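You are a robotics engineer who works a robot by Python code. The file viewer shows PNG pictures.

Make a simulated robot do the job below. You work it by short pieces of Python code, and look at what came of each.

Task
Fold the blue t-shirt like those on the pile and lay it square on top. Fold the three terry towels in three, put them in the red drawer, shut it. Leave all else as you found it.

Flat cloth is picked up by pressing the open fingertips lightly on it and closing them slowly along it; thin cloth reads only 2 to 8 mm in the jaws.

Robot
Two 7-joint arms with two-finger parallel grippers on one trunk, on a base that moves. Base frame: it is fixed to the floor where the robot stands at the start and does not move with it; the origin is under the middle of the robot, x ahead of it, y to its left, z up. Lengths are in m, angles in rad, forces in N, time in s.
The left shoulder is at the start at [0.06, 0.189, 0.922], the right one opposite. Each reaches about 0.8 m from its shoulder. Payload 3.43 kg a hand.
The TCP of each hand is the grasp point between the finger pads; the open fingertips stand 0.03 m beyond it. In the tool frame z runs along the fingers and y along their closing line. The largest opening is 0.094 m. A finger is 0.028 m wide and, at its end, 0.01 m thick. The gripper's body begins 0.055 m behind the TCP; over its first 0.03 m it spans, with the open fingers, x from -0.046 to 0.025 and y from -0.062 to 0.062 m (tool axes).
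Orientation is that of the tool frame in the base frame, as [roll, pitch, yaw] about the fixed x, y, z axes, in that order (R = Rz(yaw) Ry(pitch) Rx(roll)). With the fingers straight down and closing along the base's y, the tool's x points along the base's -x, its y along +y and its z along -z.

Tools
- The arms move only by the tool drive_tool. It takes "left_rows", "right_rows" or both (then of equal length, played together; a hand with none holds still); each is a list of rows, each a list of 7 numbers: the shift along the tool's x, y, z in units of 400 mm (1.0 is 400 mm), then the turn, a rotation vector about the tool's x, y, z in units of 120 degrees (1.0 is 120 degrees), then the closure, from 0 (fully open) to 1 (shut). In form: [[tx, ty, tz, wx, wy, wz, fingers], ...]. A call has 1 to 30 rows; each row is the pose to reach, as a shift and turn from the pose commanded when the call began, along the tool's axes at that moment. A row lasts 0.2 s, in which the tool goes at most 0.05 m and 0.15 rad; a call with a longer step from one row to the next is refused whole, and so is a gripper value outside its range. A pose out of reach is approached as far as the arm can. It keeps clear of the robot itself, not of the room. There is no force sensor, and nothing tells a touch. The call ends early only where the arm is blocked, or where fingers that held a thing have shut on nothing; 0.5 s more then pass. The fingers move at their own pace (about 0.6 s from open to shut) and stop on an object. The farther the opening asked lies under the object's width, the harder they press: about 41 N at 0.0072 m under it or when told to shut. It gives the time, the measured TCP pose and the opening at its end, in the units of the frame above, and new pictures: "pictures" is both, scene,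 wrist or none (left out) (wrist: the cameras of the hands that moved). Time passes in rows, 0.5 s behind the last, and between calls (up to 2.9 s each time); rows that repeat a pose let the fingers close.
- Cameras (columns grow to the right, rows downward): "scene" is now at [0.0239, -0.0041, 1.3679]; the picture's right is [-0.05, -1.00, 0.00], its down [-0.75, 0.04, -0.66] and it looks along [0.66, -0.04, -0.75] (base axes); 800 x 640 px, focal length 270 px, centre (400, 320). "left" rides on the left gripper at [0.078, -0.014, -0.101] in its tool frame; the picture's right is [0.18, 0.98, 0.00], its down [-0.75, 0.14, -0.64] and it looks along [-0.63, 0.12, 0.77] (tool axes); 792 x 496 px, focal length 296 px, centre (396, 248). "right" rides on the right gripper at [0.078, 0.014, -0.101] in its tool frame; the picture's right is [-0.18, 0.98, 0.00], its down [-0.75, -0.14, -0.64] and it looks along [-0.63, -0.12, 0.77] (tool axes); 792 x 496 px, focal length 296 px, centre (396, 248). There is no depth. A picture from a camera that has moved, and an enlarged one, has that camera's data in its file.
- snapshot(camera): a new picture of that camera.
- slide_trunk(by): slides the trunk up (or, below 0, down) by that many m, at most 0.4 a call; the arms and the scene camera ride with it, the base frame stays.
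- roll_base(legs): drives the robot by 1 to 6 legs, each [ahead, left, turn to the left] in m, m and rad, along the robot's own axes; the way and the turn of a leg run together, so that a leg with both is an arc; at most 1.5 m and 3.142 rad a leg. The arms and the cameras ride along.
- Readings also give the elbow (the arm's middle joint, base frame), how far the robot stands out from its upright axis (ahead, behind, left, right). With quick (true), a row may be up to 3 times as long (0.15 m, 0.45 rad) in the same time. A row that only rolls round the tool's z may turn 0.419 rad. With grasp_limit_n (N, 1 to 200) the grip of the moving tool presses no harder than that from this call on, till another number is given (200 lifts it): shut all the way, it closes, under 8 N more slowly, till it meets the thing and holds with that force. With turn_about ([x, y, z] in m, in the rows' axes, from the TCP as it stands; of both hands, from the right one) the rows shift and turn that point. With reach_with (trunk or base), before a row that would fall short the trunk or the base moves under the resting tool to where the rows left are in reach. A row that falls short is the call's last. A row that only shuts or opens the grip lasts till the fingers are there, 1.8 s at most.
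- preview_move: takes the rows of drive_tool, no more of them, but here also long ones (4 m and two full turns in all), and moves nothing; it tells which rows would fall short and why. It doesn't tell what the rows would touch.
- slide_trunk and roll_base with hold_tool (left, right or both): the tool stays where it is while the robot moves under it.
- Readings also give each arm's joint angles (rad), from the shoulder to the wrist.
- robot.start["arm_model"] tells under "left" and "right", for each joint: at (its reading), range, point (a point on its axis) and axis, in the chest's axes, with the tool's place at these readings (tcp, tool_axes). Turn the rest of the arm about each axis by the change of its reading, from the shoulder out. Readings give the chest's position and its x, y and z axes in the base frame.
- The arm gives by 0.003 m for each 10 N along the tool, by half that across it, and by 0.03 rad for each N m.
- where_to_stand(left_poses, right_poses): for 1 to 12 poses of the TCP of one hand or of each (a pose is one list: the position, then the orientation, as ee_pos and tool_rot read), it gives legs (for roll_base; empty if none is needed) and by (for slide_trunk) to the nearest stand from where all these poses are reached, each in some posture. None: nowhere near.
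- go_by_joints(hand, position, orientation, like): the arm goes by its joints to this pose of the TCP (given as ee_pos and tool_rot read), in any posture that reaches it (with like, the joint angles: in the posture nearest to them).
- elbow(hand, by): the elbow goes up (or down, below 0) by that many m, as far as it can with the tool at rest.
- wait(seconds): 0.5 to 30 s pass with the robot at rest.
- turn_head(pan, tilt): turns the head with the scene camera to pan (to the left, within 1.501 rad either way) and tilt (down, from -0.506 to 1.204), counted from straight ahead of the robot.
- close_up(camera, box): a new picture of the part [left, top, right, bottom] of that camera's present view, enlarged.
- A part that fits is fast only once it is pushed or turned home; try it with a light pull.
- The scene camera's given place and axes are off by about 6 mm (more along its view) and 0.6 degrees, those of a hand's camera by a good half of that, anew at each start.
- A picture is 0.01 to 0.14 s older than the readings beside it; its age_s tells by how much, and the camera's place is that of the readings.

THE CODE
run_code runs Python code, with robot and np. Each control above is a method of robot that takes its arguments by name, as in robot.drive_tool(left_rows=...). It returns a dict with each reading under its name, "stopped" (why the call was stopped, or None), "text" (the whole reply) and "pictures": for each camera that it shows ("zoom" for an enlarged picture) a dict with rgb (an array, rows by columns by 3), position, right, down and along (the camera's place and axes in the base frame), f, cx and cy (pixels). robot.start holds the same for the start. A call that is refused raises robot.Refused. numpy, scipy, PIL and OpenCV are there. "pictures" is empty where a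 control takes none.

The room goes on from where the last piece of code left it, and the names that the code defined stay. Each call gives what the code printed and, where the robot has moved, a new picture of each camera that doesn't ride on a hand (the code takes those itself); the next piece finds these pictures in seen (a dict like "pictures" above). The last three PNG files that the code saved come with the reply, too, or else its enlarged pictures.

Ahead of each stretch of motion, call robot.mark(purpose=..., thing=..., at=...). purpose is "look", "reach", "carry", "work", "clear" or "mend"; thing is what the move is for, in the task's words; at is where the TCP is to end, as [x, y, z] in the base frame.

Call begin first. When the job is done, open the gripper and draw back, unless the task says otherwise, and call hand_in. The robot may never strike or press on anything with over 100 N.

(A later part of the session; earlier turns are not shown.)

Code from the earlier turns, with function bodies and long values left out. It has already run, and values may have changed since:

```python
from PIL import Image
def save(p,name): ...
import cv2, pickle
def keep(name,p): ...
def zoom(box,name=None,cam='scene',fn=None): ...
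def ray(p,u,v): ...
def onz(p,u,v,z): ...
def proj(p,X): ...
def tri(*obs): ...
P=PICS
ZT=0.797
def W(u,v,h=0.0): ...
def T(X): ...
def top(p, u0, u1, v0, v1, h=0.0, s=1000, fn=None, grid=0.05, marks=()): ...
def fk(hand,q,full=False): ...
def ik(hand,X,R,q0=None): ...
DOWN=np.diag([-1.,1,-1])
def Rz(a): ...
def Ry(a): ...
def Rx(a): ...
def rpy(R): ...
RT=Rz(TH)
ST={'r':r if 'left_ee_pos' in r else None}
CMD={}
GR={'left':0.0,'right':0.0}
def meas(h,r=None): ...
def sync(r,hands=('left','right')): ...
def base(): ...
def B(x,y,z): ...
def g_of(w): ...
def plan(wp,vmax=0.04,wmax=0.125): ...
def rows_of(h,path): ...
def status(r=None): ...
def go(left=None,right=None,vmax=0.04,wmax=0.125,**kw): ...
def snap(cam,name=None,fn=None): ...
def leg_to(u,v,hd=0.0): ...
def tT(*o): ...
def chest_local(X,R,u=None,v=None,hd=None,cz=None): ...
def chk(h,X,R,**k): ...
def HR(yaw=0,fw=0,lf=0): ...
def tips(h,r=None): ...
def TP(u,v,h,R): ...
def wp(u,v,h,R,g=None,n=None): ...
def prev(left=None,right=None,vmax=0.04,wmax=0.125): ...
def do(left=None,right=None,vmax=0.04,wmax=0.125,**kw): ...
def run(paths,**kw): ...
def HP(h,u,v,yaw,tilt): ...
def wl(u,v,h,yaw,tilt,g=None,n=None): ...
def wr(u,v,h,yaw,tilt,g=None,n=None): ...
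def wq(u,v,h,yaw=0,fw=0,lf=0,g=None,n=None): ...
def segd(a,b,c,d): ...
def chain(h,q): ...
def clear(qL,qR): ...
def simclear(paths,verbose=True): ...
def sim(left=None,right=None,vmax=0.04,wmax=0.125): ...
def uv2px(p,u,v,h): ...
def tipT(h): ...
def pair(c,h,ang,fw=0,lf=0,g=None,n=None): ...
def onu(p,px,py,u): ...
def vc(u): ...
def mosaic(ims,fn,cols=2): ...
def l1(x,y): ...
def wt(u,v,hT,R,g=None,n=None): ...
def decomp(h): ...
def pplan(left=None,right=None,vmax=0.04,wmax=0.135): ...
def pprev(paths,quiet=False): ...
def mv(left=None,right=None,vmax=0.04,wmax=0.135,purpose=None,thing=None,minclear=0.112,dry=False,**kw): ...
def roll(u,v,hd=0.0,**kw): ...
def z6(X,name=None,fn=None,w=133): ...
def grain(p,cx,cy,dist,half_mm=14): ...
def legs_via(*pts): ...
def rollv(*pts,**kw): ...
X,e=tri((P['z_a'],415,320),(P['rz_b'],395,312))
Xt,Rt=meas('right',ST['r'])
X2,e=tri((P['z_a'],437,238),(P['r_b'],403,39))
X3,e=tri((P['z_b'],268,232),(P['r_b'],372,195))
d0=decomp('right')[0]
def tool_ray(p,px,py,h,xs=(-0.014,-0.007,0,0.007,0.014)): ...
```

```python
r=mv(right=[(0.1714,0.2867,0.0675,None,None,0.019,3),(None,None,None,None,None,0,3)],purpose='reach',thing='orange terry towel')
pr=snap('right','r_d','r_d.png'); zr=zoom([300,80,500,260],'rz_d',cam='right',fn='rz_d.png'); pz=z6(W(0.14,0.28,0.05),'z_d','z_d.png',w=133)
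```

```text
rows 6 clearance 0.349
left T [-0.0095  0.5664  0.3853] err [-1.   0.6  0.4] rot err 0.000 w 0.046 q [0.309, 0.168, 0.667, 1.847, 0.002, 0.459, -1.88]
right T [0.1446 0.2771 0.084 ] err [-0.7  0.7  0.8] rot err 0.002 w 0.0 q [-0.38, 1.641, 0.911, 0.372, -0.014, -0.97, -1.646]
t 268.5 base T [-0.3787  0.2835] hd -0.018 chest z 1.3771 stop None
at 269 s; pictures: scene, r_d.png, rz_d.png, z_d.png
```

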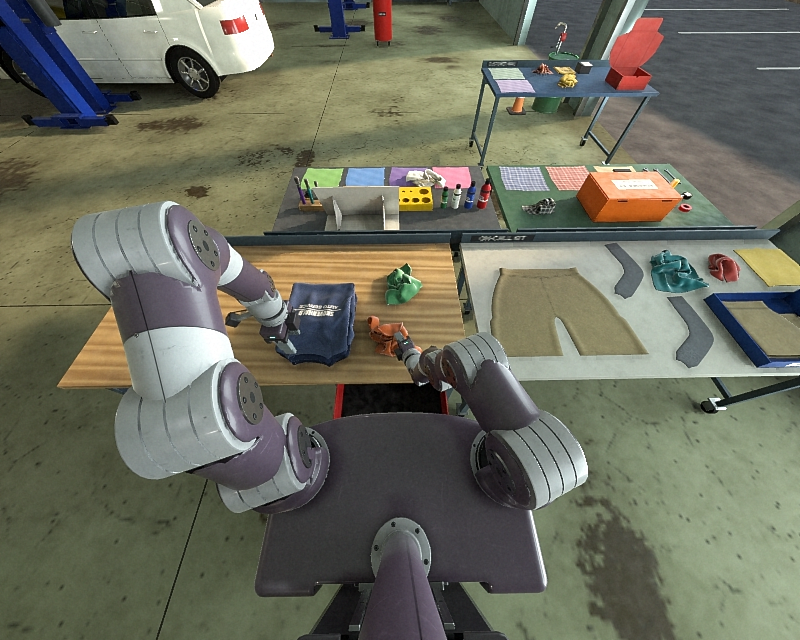

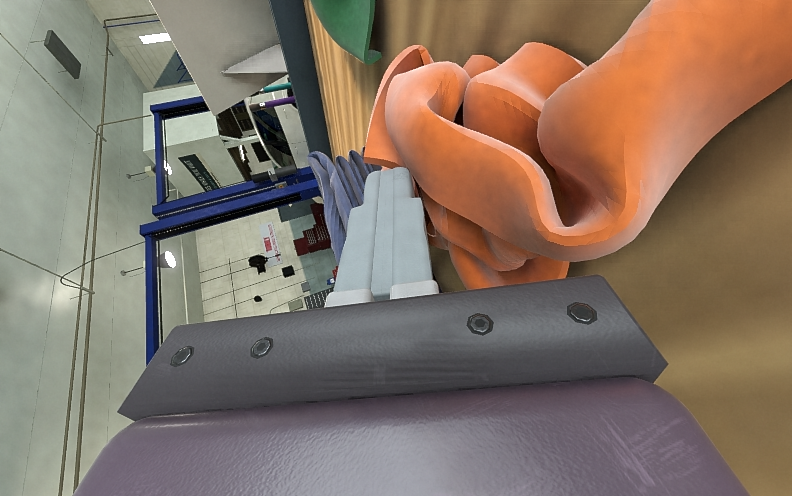

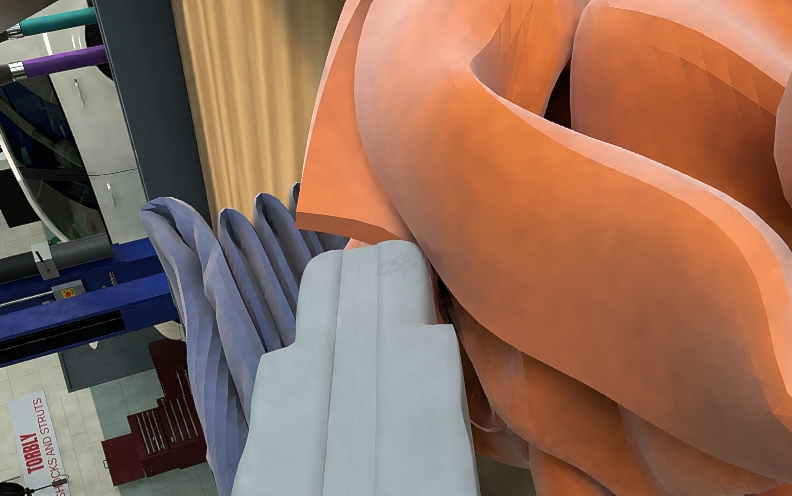

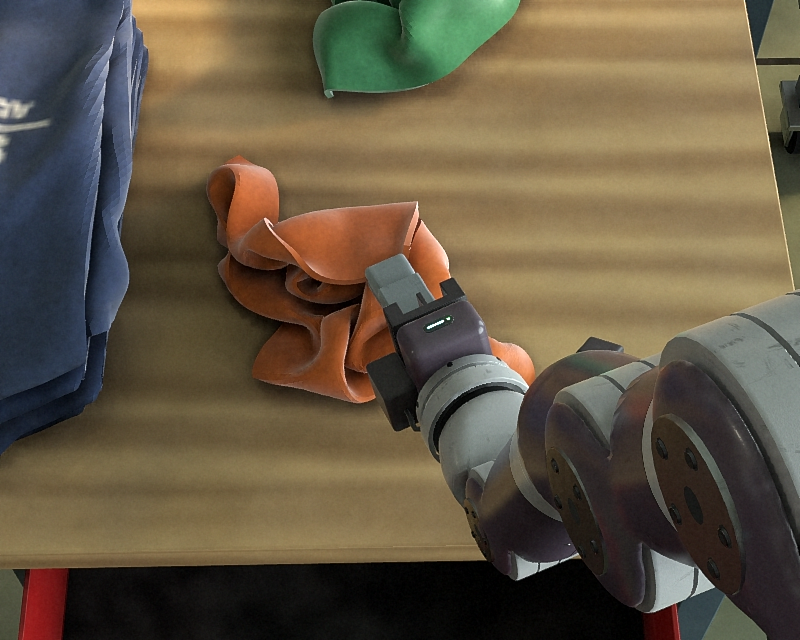

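```python
Xt,Rt=meas('right',ST['r'])
c=proj(snap('scene'),W(0.18,0.29,0.07)); pz=zoom([c[0]-33,c[1]-27,c[0]+33,c[1]+27],'z_e',fn='z_e.png')
tool_ray(P['rz_d'],298,222,'right')
for x in (-0.007,0,0.007,0.014,0.021):
    o,d=ray(P['rz_d'],298,222); ot=Rt.T@(o-Xt); dt=Rt.T@d; t=(x-ot[0])/dt[0]; X=o+d*t; print(x,T(X),proj(pz,X))
for q in [(0.014,-0.01,0.03),(-0.014,-0.01,0.03),(0.014,-0.01,0.035),(-0.014,-0.01,0.035)]:
    print(q,proj(pz,Xt+Rt@np.array(q)),proj(P['rz_d'],Xt+Rt@np.array(q)))
```

```text
[-0.014  -0.0284  0.1272]
[-0.007  -0.0251  0.11  ]
[ 0.     -0.0219  0.0927]
[ 0.007  -0.0186  0.0754]
[ 0.014  -0.0153  0.0582]
-0.007 [0.2447 0.3262 0.0655] [306.1258 179.9812]
0 [0.2316 0.3132 0.0695] [342.6216 205.0983]
0.007 [0.2184 0.3003 0.0734] [379.7954 230.6819]
0.014 [0.2052 0.2873 0.0774] [417.6661 256.7452]
0.021 [0.192  0.2743 0.0813] [456.2536 283.3018]
(0.014, -0.01, 0.03) [450.2218 313.3774] [313.8615 282.9678]
(-0.014, -0.01, 0.03) [374.4123 345.8966] [347.6066 409.3238]
(0.014, -0.01, 0.035) [444.9604 305.2389] [315.7402 269.9374]
(-0.014, -0.01, 0.035) [369.4022 337.6074] [348.5029 394.7522]
at 269 s; pictures: z_e.png
```

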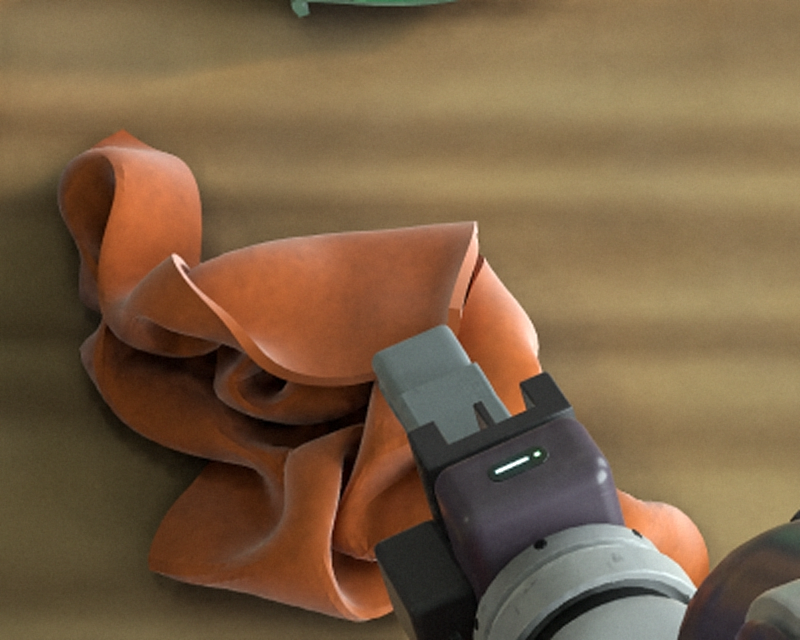

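```python
r=mv(right=[(0.160,0.274,0.078,None,62,0.015,2),(0.165,0.275,0.098,None,42,0.042,3)],purpose='mend',thing='orange terry towel')
pr=snap('right','r_f','r_f.png'); zr=zoom([300,40,520,220],'rz_f',cam='right',fn='rz_f.png')
c=proj(snap('scene'),W(0.18,0.29,0.07)); pz=zoom([c[0]-33,c[1]-27,c[0]+33,c[1]+27],'z_f',fn='z_f.png')
```

```text
rows 5 clearance 0.351
left T [-0.0094  0.5664  0.3852] err [-0.9  0.6  0.3] rot err 0.000 w 0.046 q [0.309, 0.168, 0.667, 1.847, 0.002, 0.459, -1.88]
right T [0.1458 0.2682 0.1249] err [-0.3  0.3  0.1] rot err 0.002 w 0.0422 q [-0.365, 1.133, 1.037, 0.703, -0.021, -0.466, -1.655]
t 269.9 base T [-0.3787  0.2835] hd -0.018 chest z 1.377 stop None
at 270 s; pictures: scene, r_f.png, rz_f.png, z_f.png
```

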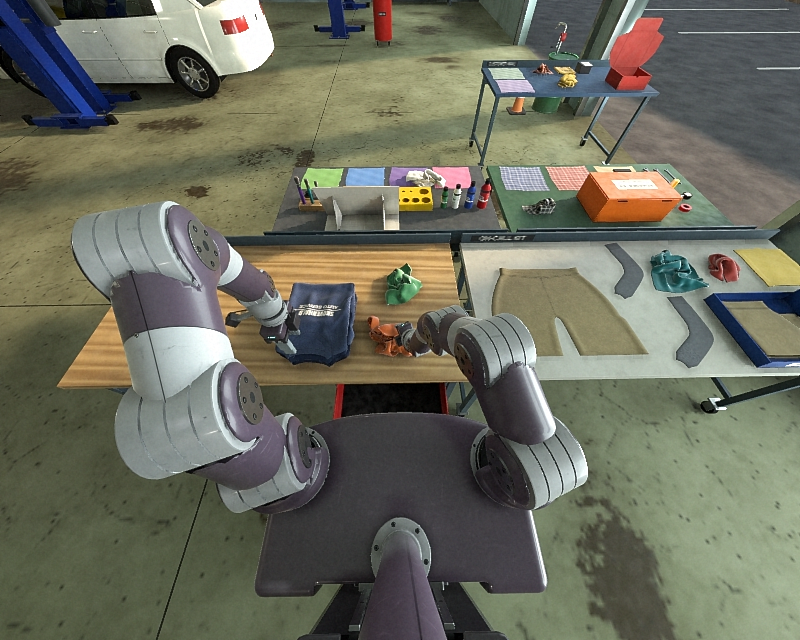

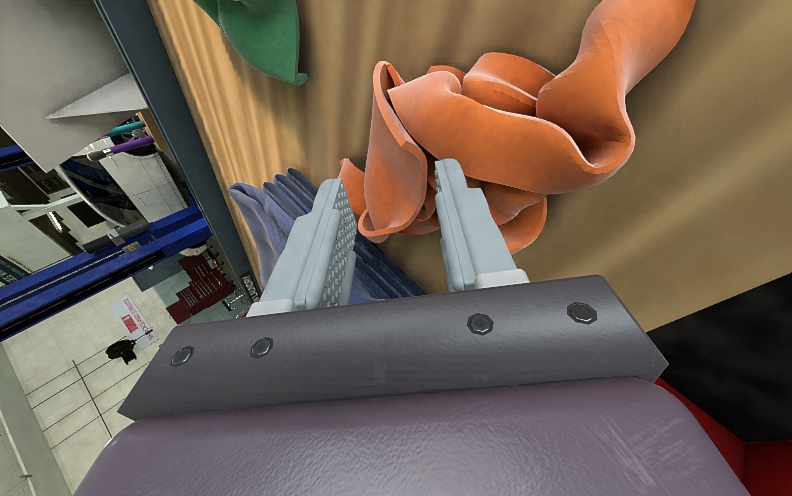

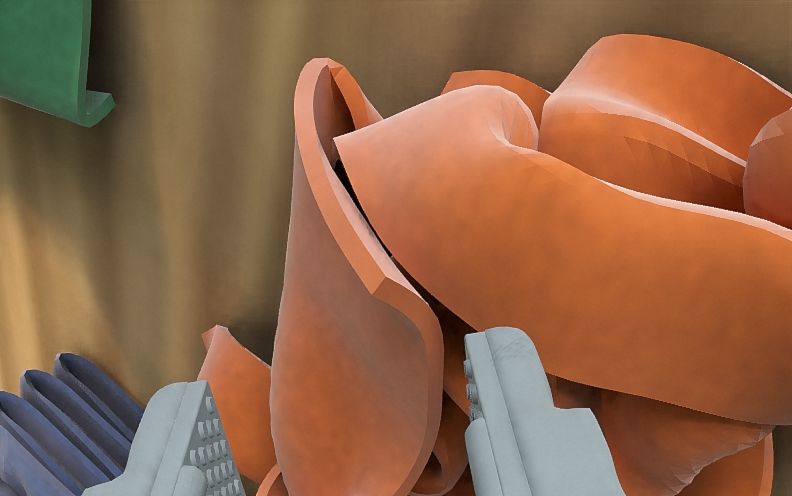

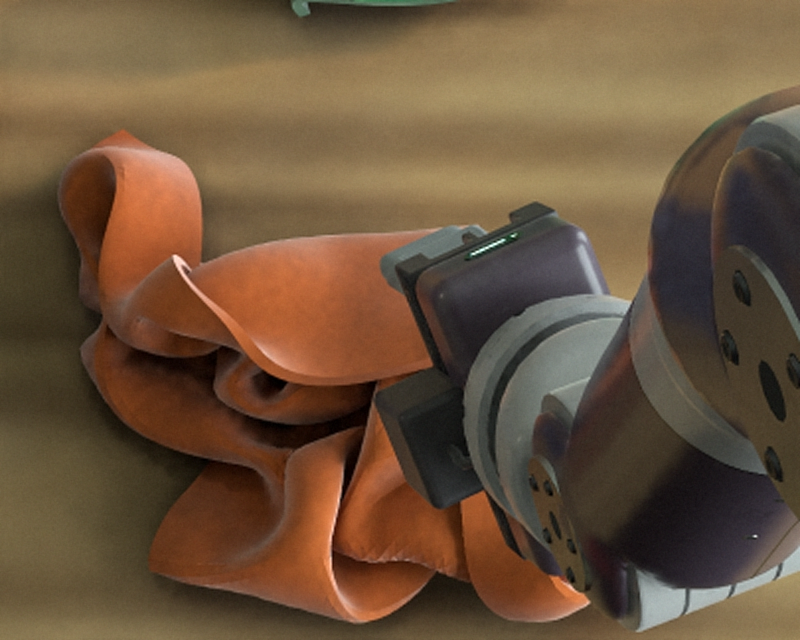

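```python
Xt,Rt=meas('right',ST['r'])
X,e=tri((P['rz_d'],298,222),(P['rz_f'],378,288)); print(T(X),e,Rt.T@(X-Xt))
tool_ray(P['rz_f'],378,288,'right',(0,0.007,0.014,0.02))
print('fingertips'); tool_ray(P['rz_f'],207,381,'right',(0.011,0.014)); tool_ray(P['rz_f'],466,334,'right',(0.011,0.014))
print('sag'); tool_ray(P['rz_f'],437,340,'right',(0,0.007,0.014))
print(RT.T@Rt, Rt.T@(W(0.1855,0.2765,0.084)-Xt))
```

```text
[0.1781 0.2574 0.0856] [0.0023, 0.0023] [0.0208 0.0087 0.0468]
[0.     0.0056 0.1088]
[0.007  0.0065 0.0901]
[0.014  0.0074 0.0715]
[0.02   0.0081 0.0555]
fingertips
[ 0.011  -0.0279  0.0473]
[ 0.014  -0.026   0.0408]
[0.011  0.0234 0.048 ]
[0.014  0.023  0.0414]
sag
[0.     0.0183 0.0717]
[0.007  0.018  0.0564]
[0.014  0.0177 0.041 ]
[[ 0.4154 -0.6591  0.6269]
 [-0.9075 -0.348   0.2355]
 [ 0.063  -0.6667 -0.7426]] [ 0.0064 -0.0017  0.0572]
at 270 s; pictures: none, as the robot has not moved
```

```python
for px in [(150,565),(210,462),(250,592),(345,619),(240,520),(290,455),(333,570)]:
    print(px,[np.round(T(onz(P['z_f'],*px,ZT+h)),3) for h in (0.005,0.02,0.04)])
print(proj(P['r_f'],W(0.12,0.382,0.01)),proj(P['r_a'],W(0.119,0.382,0.01)),proj(P['r_b'],W(0.119,0.382,0.01)))
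pl=snap('left','l_f','l_f.png')
c=proj(pl,W(0.17,0.33,0.02)); print(c)
```

```text
(150, 565) [array([0.125, 0.382, 0.005]), array([0.118, 0.381, 0.02 ]), array([0.108, 0.379, 0.04 ])]
(210, 462) [array([0.165, 0.362, 0.005]), array([0.157, 0.361, 0.02 ]), array([0.147, 0.36 , 0.04 ])]
(250, 592) [array([0.114, 0.347, 0.005]), array([0.107, 0.346, 0.02 ]), array([0.098, 0.345, 0.04 ])]
(345, 619) [array([0.104, 0.314, 0.005]), array([0.097, 0.314, 0.02 ]), array([0.087, 0.313, 0.04 ])]
(240, 520) [array([0.142, 0.351, 0.005]), array([0.135, 0.35 , 0.02 ]), array([0.125, 0.349, 0.04 ])]
(290, 455) [array([0.168, 0.334, 0.005]), array([0.16 , 0.333, 0.02 ]), array([0.149, 0.332, 0.04 ])]
(333, 570) [array([0.122, 0.318, 0.005]), array([0.115, 0.318, 0.02 ]), array([0.105, 0.317, 0.04 ])]
[478.0168 268.7125] [463.7851 230.7706] [475.5611 262.5587]
[466.6663 228.26  ]
at 270 s; pictures: l_f.png
```

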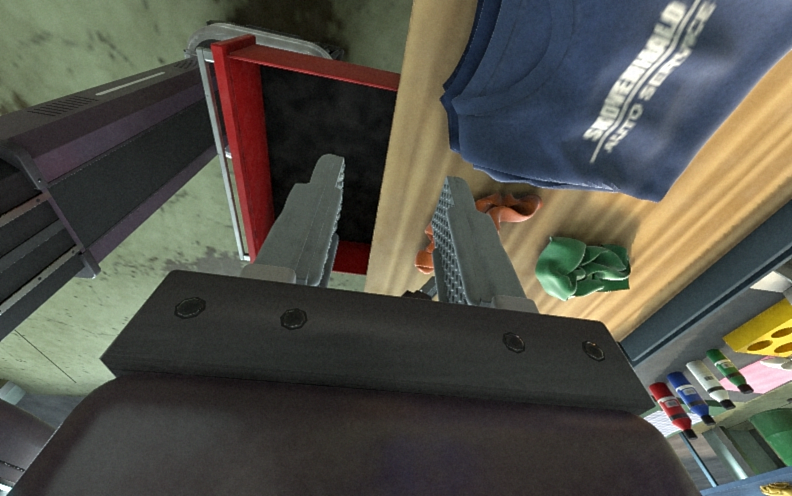

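```python
for tl in (8,15):
    print(mv(right=[(0.15,0.32,0.105,85,25,0.045),(0.132,0.372,0.05,50,tl,0.045),(0.132,0.372,0.0,50,tl,0.045)],dry=True))
print(robot.start['arm_model']['right'])
```

```text
13 rows; right hand would fall short: row 13 (row 13: the arm would meet the robot's body; short by 0.029 m and 0.0 rad; the last pose is in reach with the trunk moved by -0.15 m; with reach_with the robot looks for a place from which the rows are in reach)
rows 13 clearance 0.249
False
rows 12 clearance 0.255
True
{'at': [-0.2611, -0.0651, 0.26093, 2.12337, 0.00279, 0.82449, 0.2536], 'range': [[-2.25147, 2.25147], [-0.31416, 2.70526], [-0.45379, 1.65806], [0.03491, 2.56563], [-2.86234, 2.86234], [-2.00713, 0.95993], [-3.00197, 3.00197]], 'point': [[0.0589, -0.189, -0.0996], [0.0587, -0.189, 0.0004], [0.0485, -0.1917, 0.1589], [0.111, -0.175, 0.3079], [0.1951, -0.1525, 0.2746], [0.3255, -0.1177, 0.1496], [0.3254, -0.1176, 0.0796]], 'axis': [[0.0014, 0.0002, -1.0], [-0.2582, 0.9661, -0.0001], [-0.2582, 0.9661, -0.0001], [-0.2582, 0.9661, -0.0001], [0.7089, 0.1894, -0.6795], [-0.2564, 0.9666, 0.0019], [-0.0012, 0.0016, -1.0]], 'slides': [False, False, False, False, False, False, False], 'tcp': [0.3253, -0.1174, -0.0554], 'tool_axes': [[-1.0, -0.0057, 0.0012], [-0.0057, 1.0, 0.0016], [-0.0012, 0.0016, -1.0]]}
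at 270 s; pictures: scene
```

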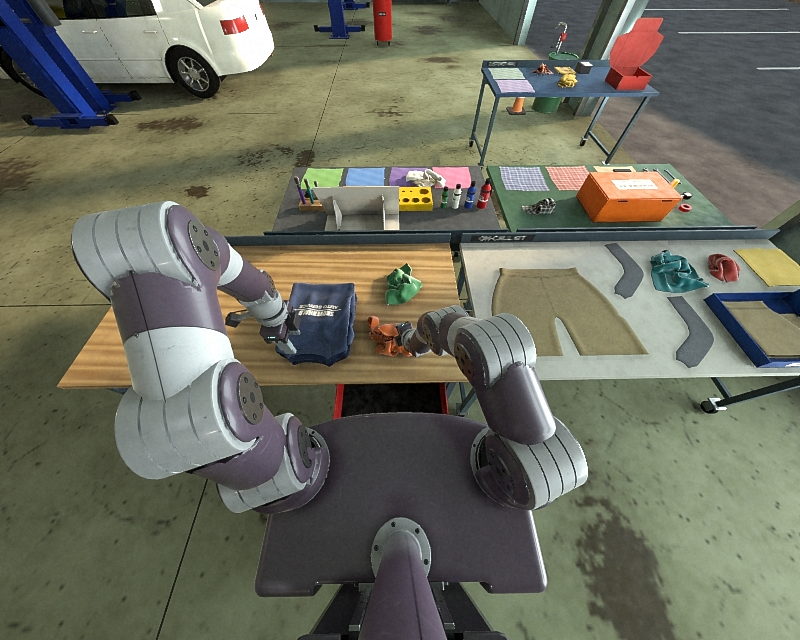

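```python
ok=mv(right=[(0.145,0.32,0.108,95,28,0.045),(0.126,0.364,0.05,75,17,0.045),(0.126,0.364,-0.004,75,17,0.045)],dry=True); print(ok)
if ok:
    r=mv(right=[(0.145,0.32,0.108,95,28,0.045),(0.120,0.364,0.045,75,17,0.045)],purpose='reach',thing='orange terry towel')
    pr=snap('right','r_g','r_g.png'); zr=zoom([290,60,510,240],'rz_g',cam='right',fn='rz_g.png')
    c=proj(snap('scene'),W(0.15,0.33,0.03)); pz=zoom([c[0]-40,c[1]-32,c[0]+40,c[1]+32],'z_g',fn='z_g.png')
```

```text
rows 9 clearance 0.262
True
rows 7 clearance 0.262
left T [-0.0095  0.5668  0.3852] err [-0.9  1.   0.3] rot err 0.000 w 0.046 q [0.309, 0.166, 0.667, 1.848, 0.002, 0.459, -1.88]
right T [0.1118 0.3591 0.0785] err [-0.8 -0.1  0.3] rot err 0.003 w 0.0448 q [-0.559, 1.459, 0.604, 0.552, 0.012, 0.23, -0.78]
t 272.4 base T [-0.3787  0.2835] hd -0.018 chest z 1.377 stop None
at 272 s; pictures: scene, r_g.png, rz_g.png, z_g.png
```

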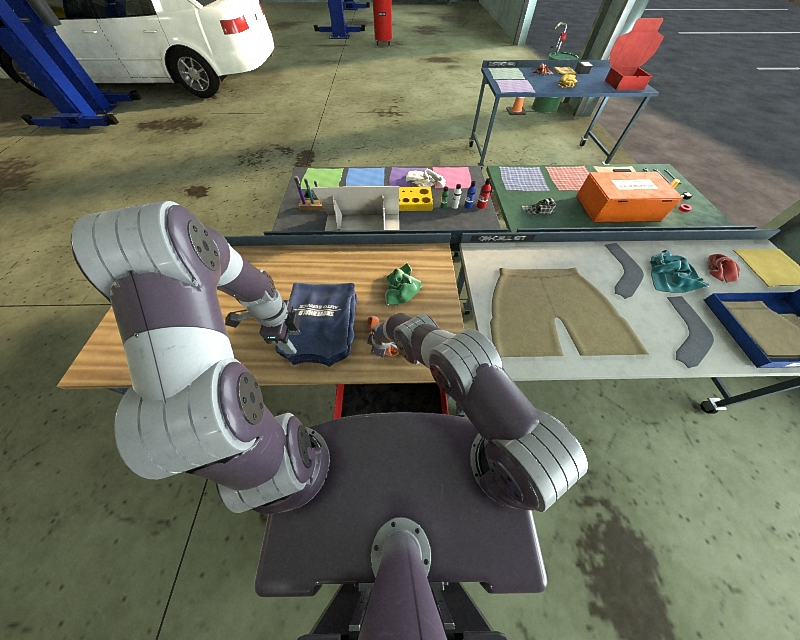

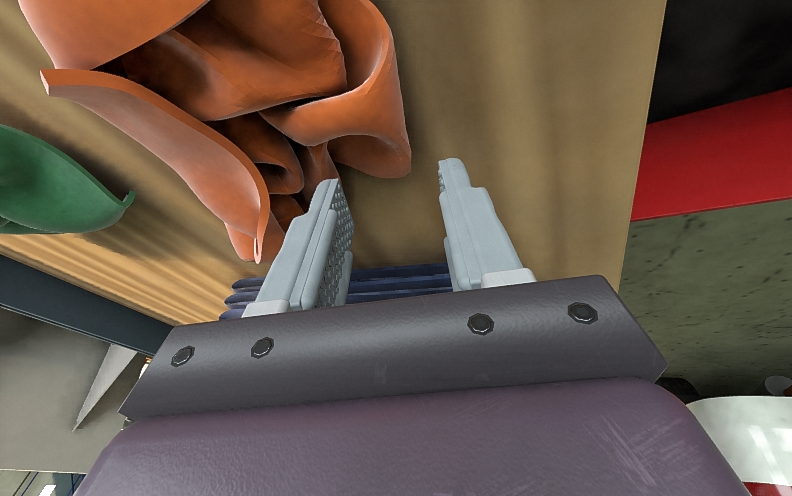

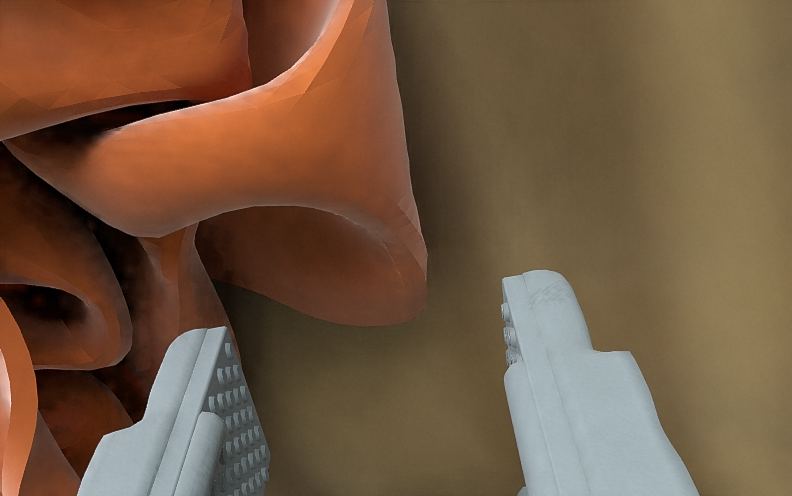

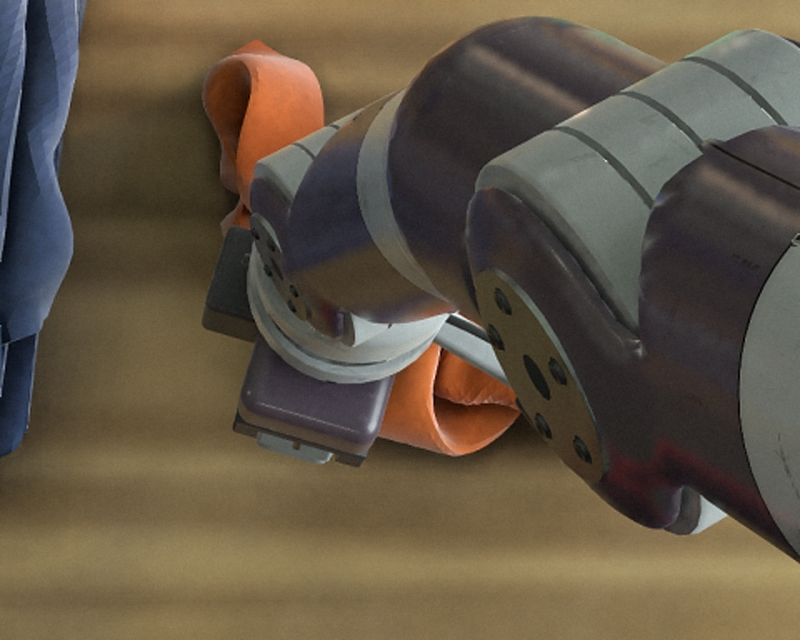

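```python
print(tT((P['z_f'],150,565),(P['rz_g'],424,285)))
print('ridge',tT((P['z_f'],333,570),(P['r_g'],391,38)), tT((P['z_f'],290,452),(P['r_g'],262,112)))
print('A',tT((P['rz_f'],378,288),(P['r_g'],44,76)))
Xt,Rt=meas('right',ST['r']); print(RT.T@Rt)
for px in [(220,285),(300,312),(400,323),(428,270),(400,100)]: print(px,T(onz(P['rz_g'],*px,ZT+0.008)))
```

```text
(array([ 0.1314,  0.3834, -0.0106]), [0.0013, 0.0013])
ridge (array([0.1075, 0.3118, 0.0171]), [0.01, 0.01]) (array([0.1741, 0.3207, 0.0117]), [0.0151, 0.0151])
A (array([0.1812, 0.2576, 0.0811]), [0.0014, 0.0014])
[[-0.2321 -0.9408  0.247 ]
 [-0.9499  0.2739  0.1507]
 [-0.2094 -0.1996 -0.9572]]
(220, 285) [0.1671 0.3545 0.008 ]
(300, 312) [0.1529 0.3678 0.008 ]
(400, 323) [0.1316 0.3786 0.008 ]
(428, 270) [0.1192 0.3673 0.008 ]
(400, 100) [0.1088 0.3317 0.008 ]
at 272 s; pictures: none, as the robot has not moved
```

```python
r=mv(right=[(0.126,0.357,0.008,75,17,0.045,2),(0.130,0.356,0.003,75,17,0,6)],purpose='reach',thing='orange terry towel')
pr=snap('right','r_h','r_h.png')
```

```text
rows 8 clearance 0.272
left T [-0.0097  0.5667  0.3853] err [-1.1  0.9  0.4] rot err 0.000 w 0.046 q [0.309, 0.168, 0.667, 1.847, 0.002, 0.461, -1.88]
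right T [0.1224 0.3521 0.0382] err [0.1 0.5 2. ] rot err 0.006 w 0.0087 q [-0.538, 1.735, 0.41, 0.4, -0.005, 0.298, -0.789]
t 279.4 base T [-0.3787  0.2835] hd -0.018 chest z 1.377 stop None
at 279 s; pictures: scene, r_h.png
```

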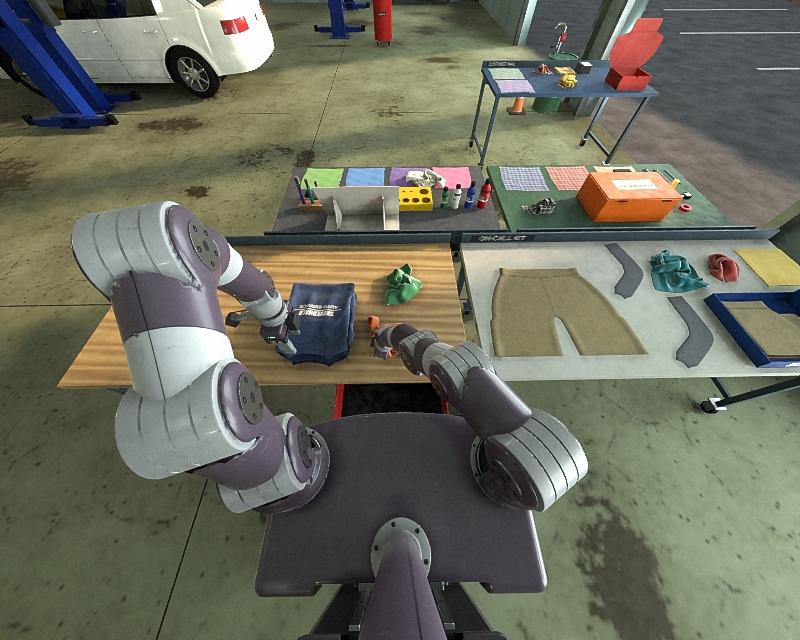

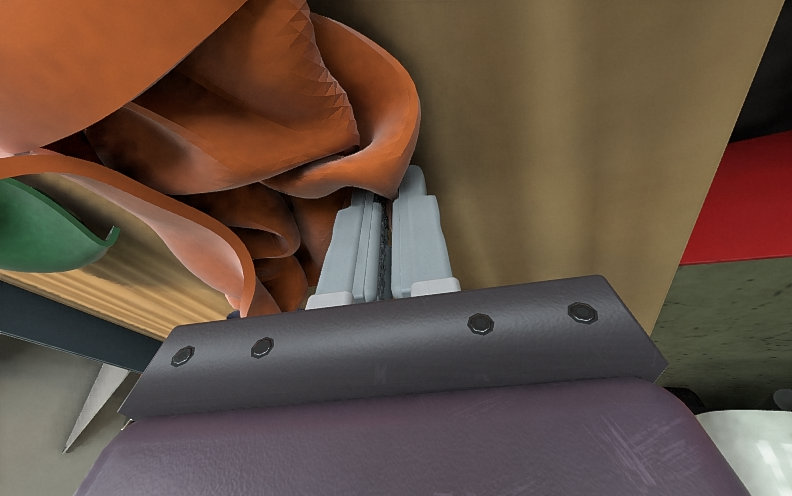

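```python
r=mv(right=[(0.135,0.335,0.10,78,18,0),(0.15,0.27,0.30,90,28,0),(0.15,0.25,0.47,100,42,0)],purpose='carry',thing='orange terry towel')
pr=snap('right','r_i','r_i.png'); pl=snap('left','l_i','l_i.png')
c=proj(snap('scene','s_i'),W(0.15,0.25,0.25)); pz=zoom([c[0]-100,c[1]-80,c[0]+100,c[1]+80],'z_i',fn='z_i.png')
```

```text
rows 14 clearance 0.276
left T [-0.0096  0.5661  0.3853] err [-1.2  0.3  0.4] rot err 0.000 w 0.046 q [0.307, 0.173, 0.667, 1.843, 0.002, 0.459, -1.88]
right T [0.1298 0.2426 0.4973] err [-1.4 -0.8  0.5] rot err 0.003 w 0.0042 q [-0.326, -0.202, 1.112, 1.398, 0.059, 0.101, -1.492]
t 282.7 base T [-0.3787  0.2835] hd -0.018 chest z 1.378 stop None
at 285 s; pictures: scene, r_i.png, l_i.png, z_i.png
```

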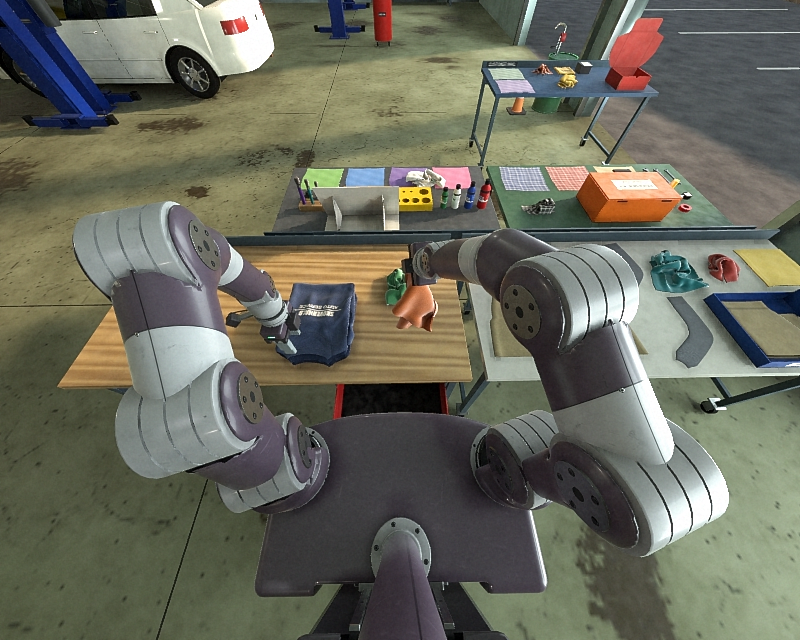

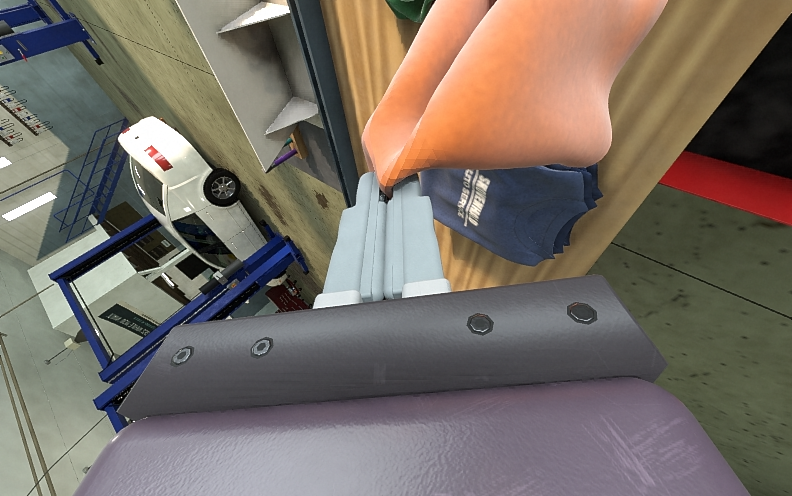

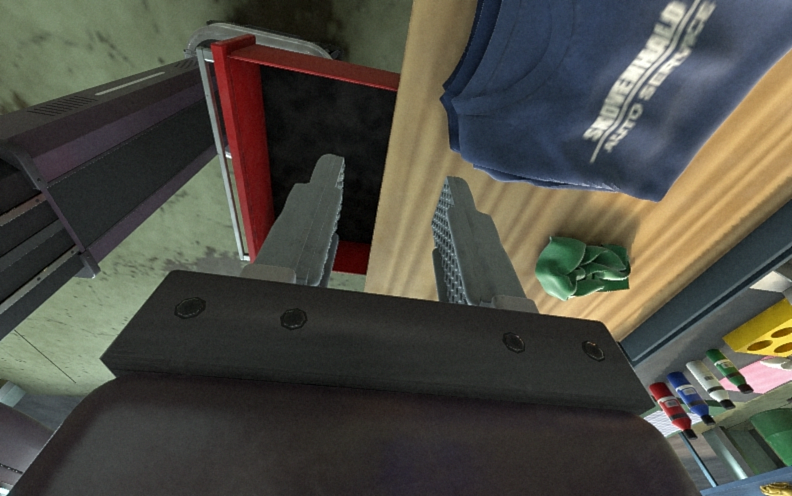

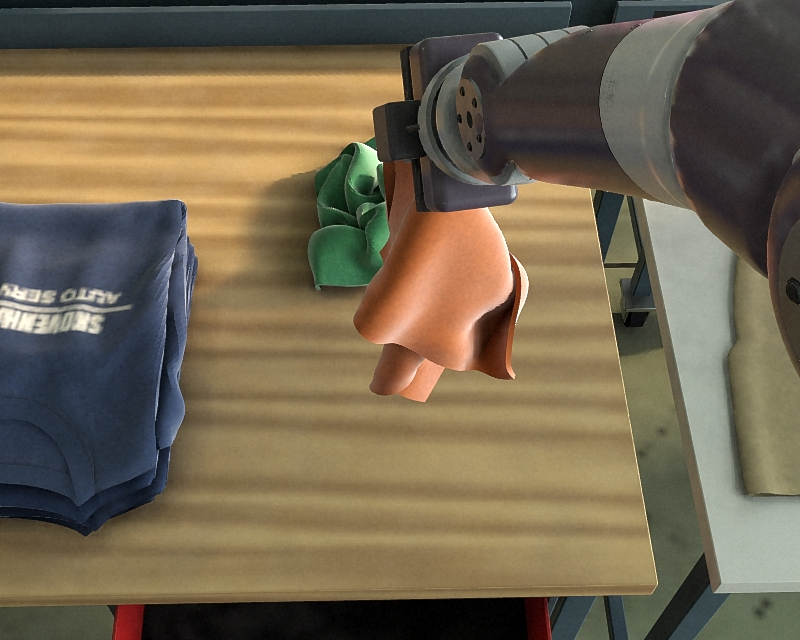

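```python
for px in [(515,378),(355,325),(465,370),(425,402),(372,390),(520,262)]:
    print(px,[np.round(onu(P['z_i'],*px,u),3) for u in (0.05,0.10,0.15,0.20)])
c=proj(snap('scene'),W(0.15,0.24,0.25)); pz=zoom([c[0]-40,c[1]-36,c[0]+40,c[1]+28],'z_j',fn='z_j.png')
```

```text
(515, 378) [array([0.05 , 0.169, 0.319]), array([0.1  , 0.155, 0.236]), array([0.15 , 0.141, 0.152]), array([0.2  , 0.126, 0.068])]
(355, 325) [array([0.05 , 0.289, 0.394]), array([0.1  , 0.289, 0.319]), array([0.15 , 0.289, 0.245]), array([0.2  , 0.289, 0.17 ])]
(465, 370) [array([0.05 , 0.208, 0.332]), array([0.1  , 0.198, 0.25 ]), array([0.15 , 0.189, 0.167]), array([0.2  , 0.179, 0.085])]
(425, 402) [array([0.05 , 0.235, 0.285]), array([0.1  , 0.229, 0.197]), array([0.15 , 0.223, 0.109]), array([0.2  , 0.217, 0.021])]
(372, 390) [array([0.05 , 0.277, 0.305]), array([0.1  , 0.275, 0.219]), array([0.15 , 0.274, 0.133]), array([0.2  , 0.273, 0.048])]
(520, 262) [array([0.05 , 0.183, 0.464]), array([0.1  , 0.17 , 0.398]), array([0.15 , 0.157, 0.331]), array([0.2  , 0.145, 0.265])]
at 288 s; pictures: z_j.png
```

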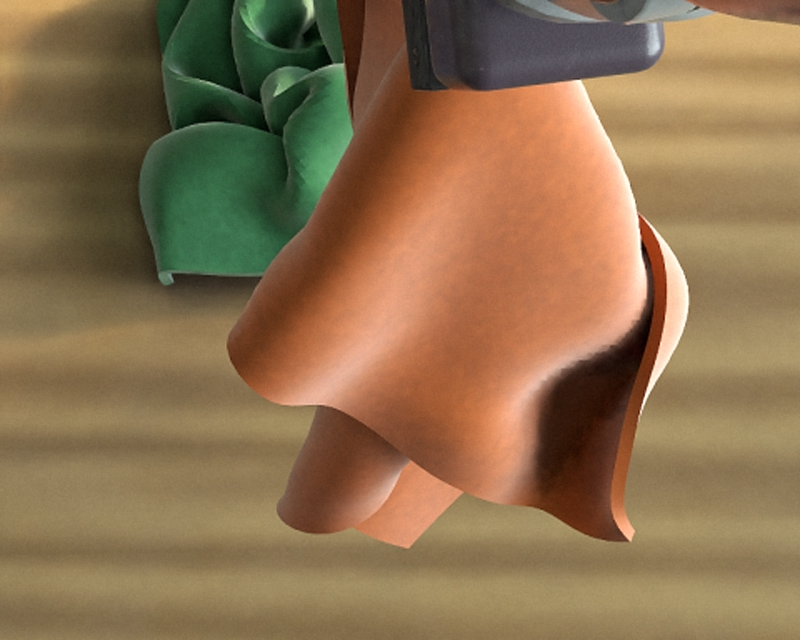

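```python
print(decomp('left')[0])
r=mv(left=[(0.015,0.385,0.21,-105,68,0.05)],purpose='reach',thing='orange terry towel')
pl=snap('left','l_k','l_k.png')
c=proj(snap('scene','s_k'),W(0.15,0.24,0.25)); pz=zoom([c[0]-50,c[1]-44,c[0]+50,c[1]+36],'z_k',fn='z_k.png')
```

```text
[ -0.0084   0.566    0.3504 -90.991   -0.0135   0.5213]
rows 9 clearance 0.266
left T [-0.0129  0.3906  0.2256] err [-1.3 -1.2 -0.1] rot err 0.006 w 0.049 q [-0.276, 0.812, 1.44, 1.361, 0.037, -1.655, -1.564]
right T [0.1302 0.2425 0.4968] err [-1. -1.  0.] rot err 0.003 w 0.0042 q [-0.326, -0.18, 1.063, 1.435, 0.063, 0.093, -1.496]
t 292.2 base T [-0.3788  0.2834] hd -0.018 chest z 1.3748 stop None
at 293 s; pictures: scene, l_k.png, z_k.png
```

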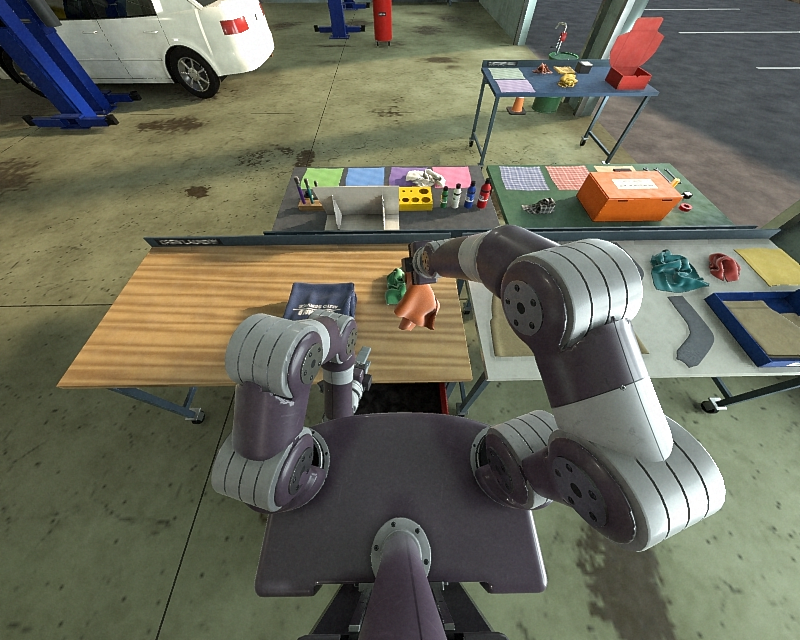

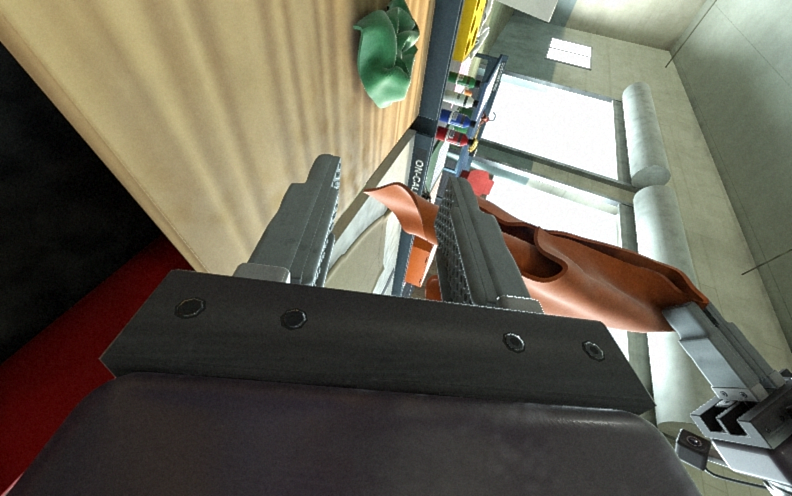

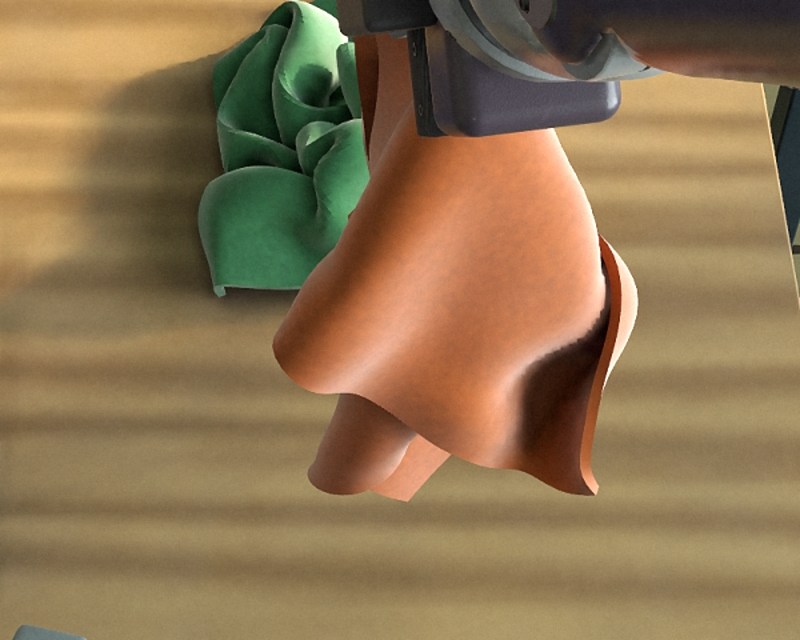

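```python
def upright(p,fn=None,f=None,size=(800,800),look=None):
    "re-render a picture with z up, looking at a point"
    o=np.array(p['position']); a=(np.array(look)-o) if look is not None else np.array(p['along'],float); a/=np.linalg.norm(a)
    r=np.cross(a,[0,0,1.]); r/=np.linalg.norm(r); d=np.cross(a,r); f=f or p['f']; w,h=size
    xx,yy=np.meshgrid(np.arange(w)+0.5-w/2,np.arange(h)+0.5-h/2)
    X=o+a+xx[...,None]/f*r+yy[...,None]/f*d; px=proj(p,X).astype(np.float32)
    im=cv2.remap(np.asarray(p['rgb']).astype(np.uint8),px[...,0]-0.5,px[...,1]-0.5,cv2.INTER_CUBIC)
    q=dict(rgb=im,position=o,right=r,down=d,along=a,f=f,cx=w/2,cy=h/2)
    if fn: Image.fromarray(im).save(fn)
    return q
zl=zoom([340,110,740,360],'lz_k',cam='left')
P['u_k']=upright(zl,'u_k.png',f=700,look=W(0.15,0.25,0.28),size=(700,800))
zl2=zoom([345,160,477,243],'lz_k2',cam='left',fn='lz_k2.png')
print(tT((P['l_k'],364,191),(P['z_k'],407,501)))
```

```text
(array([0.1536, 0.2357, 0.1216]), [0.0, 0.0])
at 293 s; pictures: u_k.png, lz_k2.png
```

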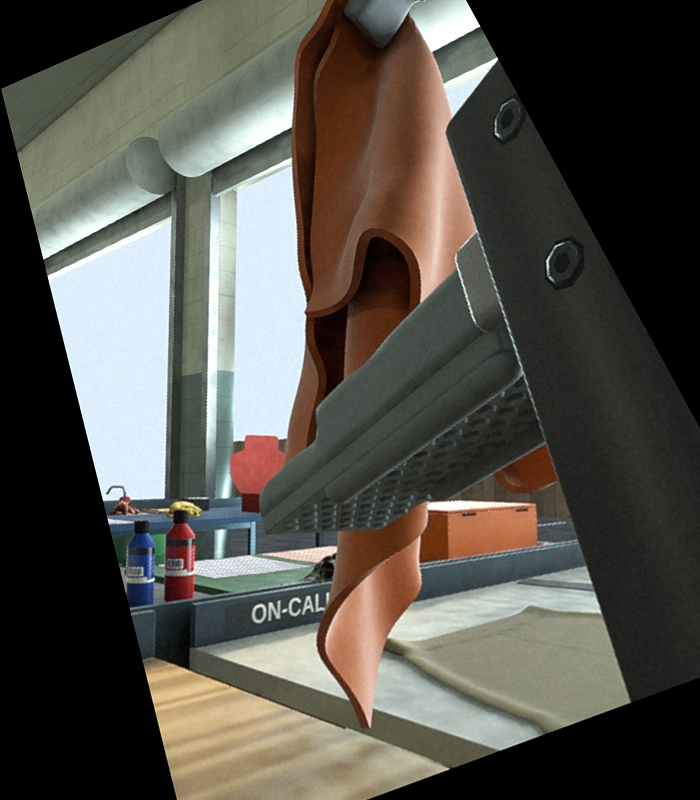

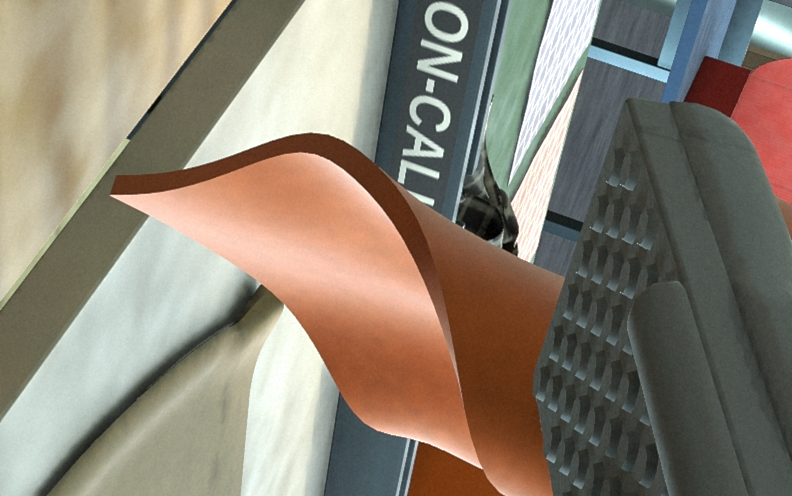

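```python
def curve3(pa,ca,pb,cb,n=200):
    "for points ca in picture pa, find the best match along polyline cb in picture pb"
    cb=np.array(cb,float); s=np.r_[0,np.cumsum(np.linalg.norm(np.diff(cb,axis=0),axis=1))]; ss=np.linspace(0,s[-1],n)
    pts=np.stack([np.interp(ss,s,cb[:,0]),np.interp(ss,s,cb[:,1])],1); out=[]
    for a in ca:
        o1,d1=ray(pa,*a); best=None
        for q in pts:
            o2,d2=ray(pb,*q); nn=np.cross(d1,d2); e=abs((o2-o1)@nn)/np.linalg.norm(nn)
            if best is None or e<best[0]: best=(e,q)
        X,_=tri((pa,*a),(pb,*best[1])); out.append(T(X)); print(a,np.round(best[1]),np.round(T(X),3),round(best[0],4))
    return np.array(out)
print('right edge'); curve3(P['lz_k2'],[(112,194),(200,235),(285,300),(350,410)],P['z_k'],[(407,501),(430,477),(450,455),(480,425)])
print('left edge'); curve3(P['lz_k2'],[(112,194),(190,187),(300,152),(380,195),(430,290),(462,400)],P['z_k'],[(407,501),(390,497),(372,490),(350,494),(325,492),(309,475)])
```

```text
right edge
(112, 194) [407. 501.] [0.152 0.235 0.122] 0.0017
(200, 235) [439. 468.] [0.163 0.221 0.137] 0.0
(285, 300) [459. 446.] [0.162 0.212 0.158] 0.0
(350, 410) [422. 485.] [0.123 0.232 0.188] 0.0
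left edge
(112, 194) [407. 501.] [0.152 0.235 0.122] 0.0017
(190, 187) [379. 493.] [0.147 0.25  0.142] 0.0
(300, 152) [318. 484.] [0.136 0.279 0.168] 0.0
(380, 195) [311. 477.] [0.129 0.282 0.186] 0.0001
(430, 290) [319. 486.] [0.116 0.278 0.201] 0.0001
(462, 400) [344. 494.] [0.105 0.268 0.213] 0.0001
at 293 s; pictures: none, as the robot has not moved
```

```python
def HD(az,tilt,roll=0):
    "fingers lean by tilt from straight down toward azimuth az (table frame); roll 0: closing level, camera below/behind"
    return RT@Rz(np.radians(az))@Ry(-np.radians(tilt))@Rz(np.radians(roll))@DOWN
def tips(h):
    X,R=CMD[h]; return T(X+0.03*R[:,2])
def mw(left=None,right=None,vmax=0.04,wmax=0.13,purpose=None,thing=None,minclear=0.112,dry=False,**kw):
    wp_={}
    for h,ws in (('left',left),('right',right)):
        if not ws: continue
        out=[]; R=CMD[h][1]; p=tips(h); g=GR[h]
        for w in ws:
            if w[0] is not None: p=np.array(w[0],float)
            if w[1] is not None: R=w[1]
            if w[2] is not None: g=g_of(w[2])
            out.append(wt(p[0],p[1],p[2],R,g,w[3] if len(w)>3 else None))
        wp_[h]=out
    paths=plan(wp_,vmax,wmax); ok=pprev(paths); c=simclear(paths,False)
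    print('rows',len(next(iter(paths.values()))),'clearance',c)
    if dry: return paths
    assert ok,'not in reach'; assert c>=minclear,'arms too close'
    if purpose: robot.mark(purpose=purpose,thing=thing,at=[float(x) for x in next(iter(paths.values()))[-1][0]])
    return run(paths,**kw)
def qend(paths):
    for h,p in paths.items():
        q=np.array(ST['r'][h+'_joint angles'])
        for a in p: q=ik(h,*chest_local(a[0],a[1]),q)[0]
        print(h,np.round(q,2))
Rg=HD(-55,110,0); dz=RT.T@Rg[:,2]; F=np.array([0.153,0.236,0.252])
pa=mw(left=[(F+[0.003,-0.005,0.02]-0.07*dz,Rg,0.045),(F+[0.003,-0.005,0.02],Rg,0.045)],right=[(tips('right')+[0,0,0.13],HP('right',0.15,0.25,100,48),0),(None,None,0)],dry=True); qend(pa)
```

```text
rows 16 clearance 0.277
left [-0.15  1.6   0.63  0.71 -0.75 -1.78  0.15]
right [-0.34 -0.29  0.83  1.49  0.    0.28 -1.43]
at 293 s; pictures: scene
```

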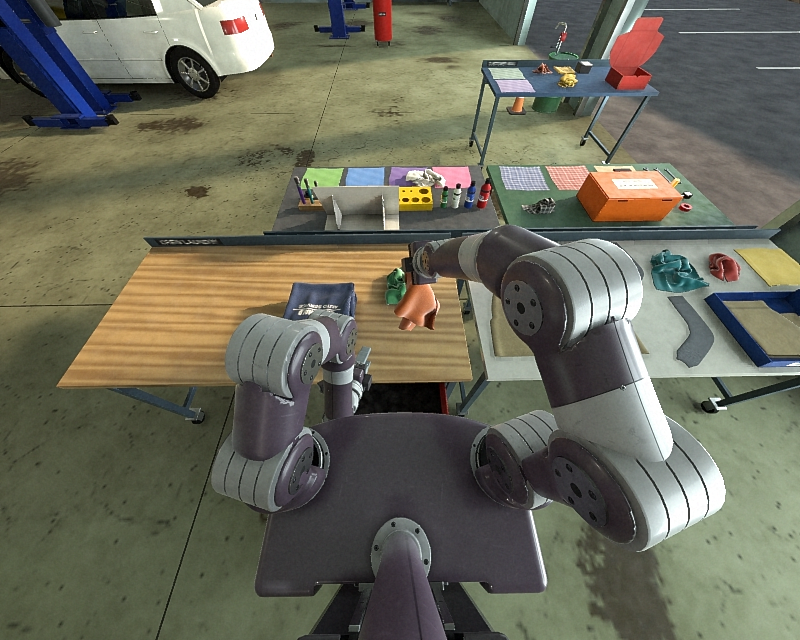

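```python
r=mw(left=[(F+[0.003,-0.005,0.02]-0.075*dz,Rg,0.045)],right=[(tips('right')+[0,0,0.13],HP('right',0.15,0.25,100,45),0)],purpose='reach',thing='orange terry towel')
pl=snap('left','l_m'); P['u_m']=upright(pl,'u_m.png',f=420,look=W(0.15,0.25,0.36),size=(700,800))
zl=zoom([290,60,510,240],'lz_m',cam='left',fn='lz_m.png')
c=proj(snap('scene','s_m'),W(0.15,0.24,0.35)); pz=zoom([c[0]-50,c[1]-40,c[0]+50,c[1]+40],'z_m',fn='z_m.png')
```

```text
rows 14 clearance 0.268
left T [0.0978 0.3105 0.2357] err [-1.9 -0.9 -0.4] rot err 0.002 w 0.046 q [-0.002, 1.646, 0.731, 0.672, -0.916, -1.864, 0.079]
right T [0.1286 0.2422 0.6265] err [-1.5 -0.8  0.8] rot err 0.001 w 0.0042 q [-0.325, -0.29, 0.84, 1.443, 0.03, 0.361, -1.461]
t 296.1 base T [-0.3787  0.2835] hd -0.018 chest z 1.379 stop None
at 298 s; pictures: scene, u_m.png, lz_m.png, z_m.png
```

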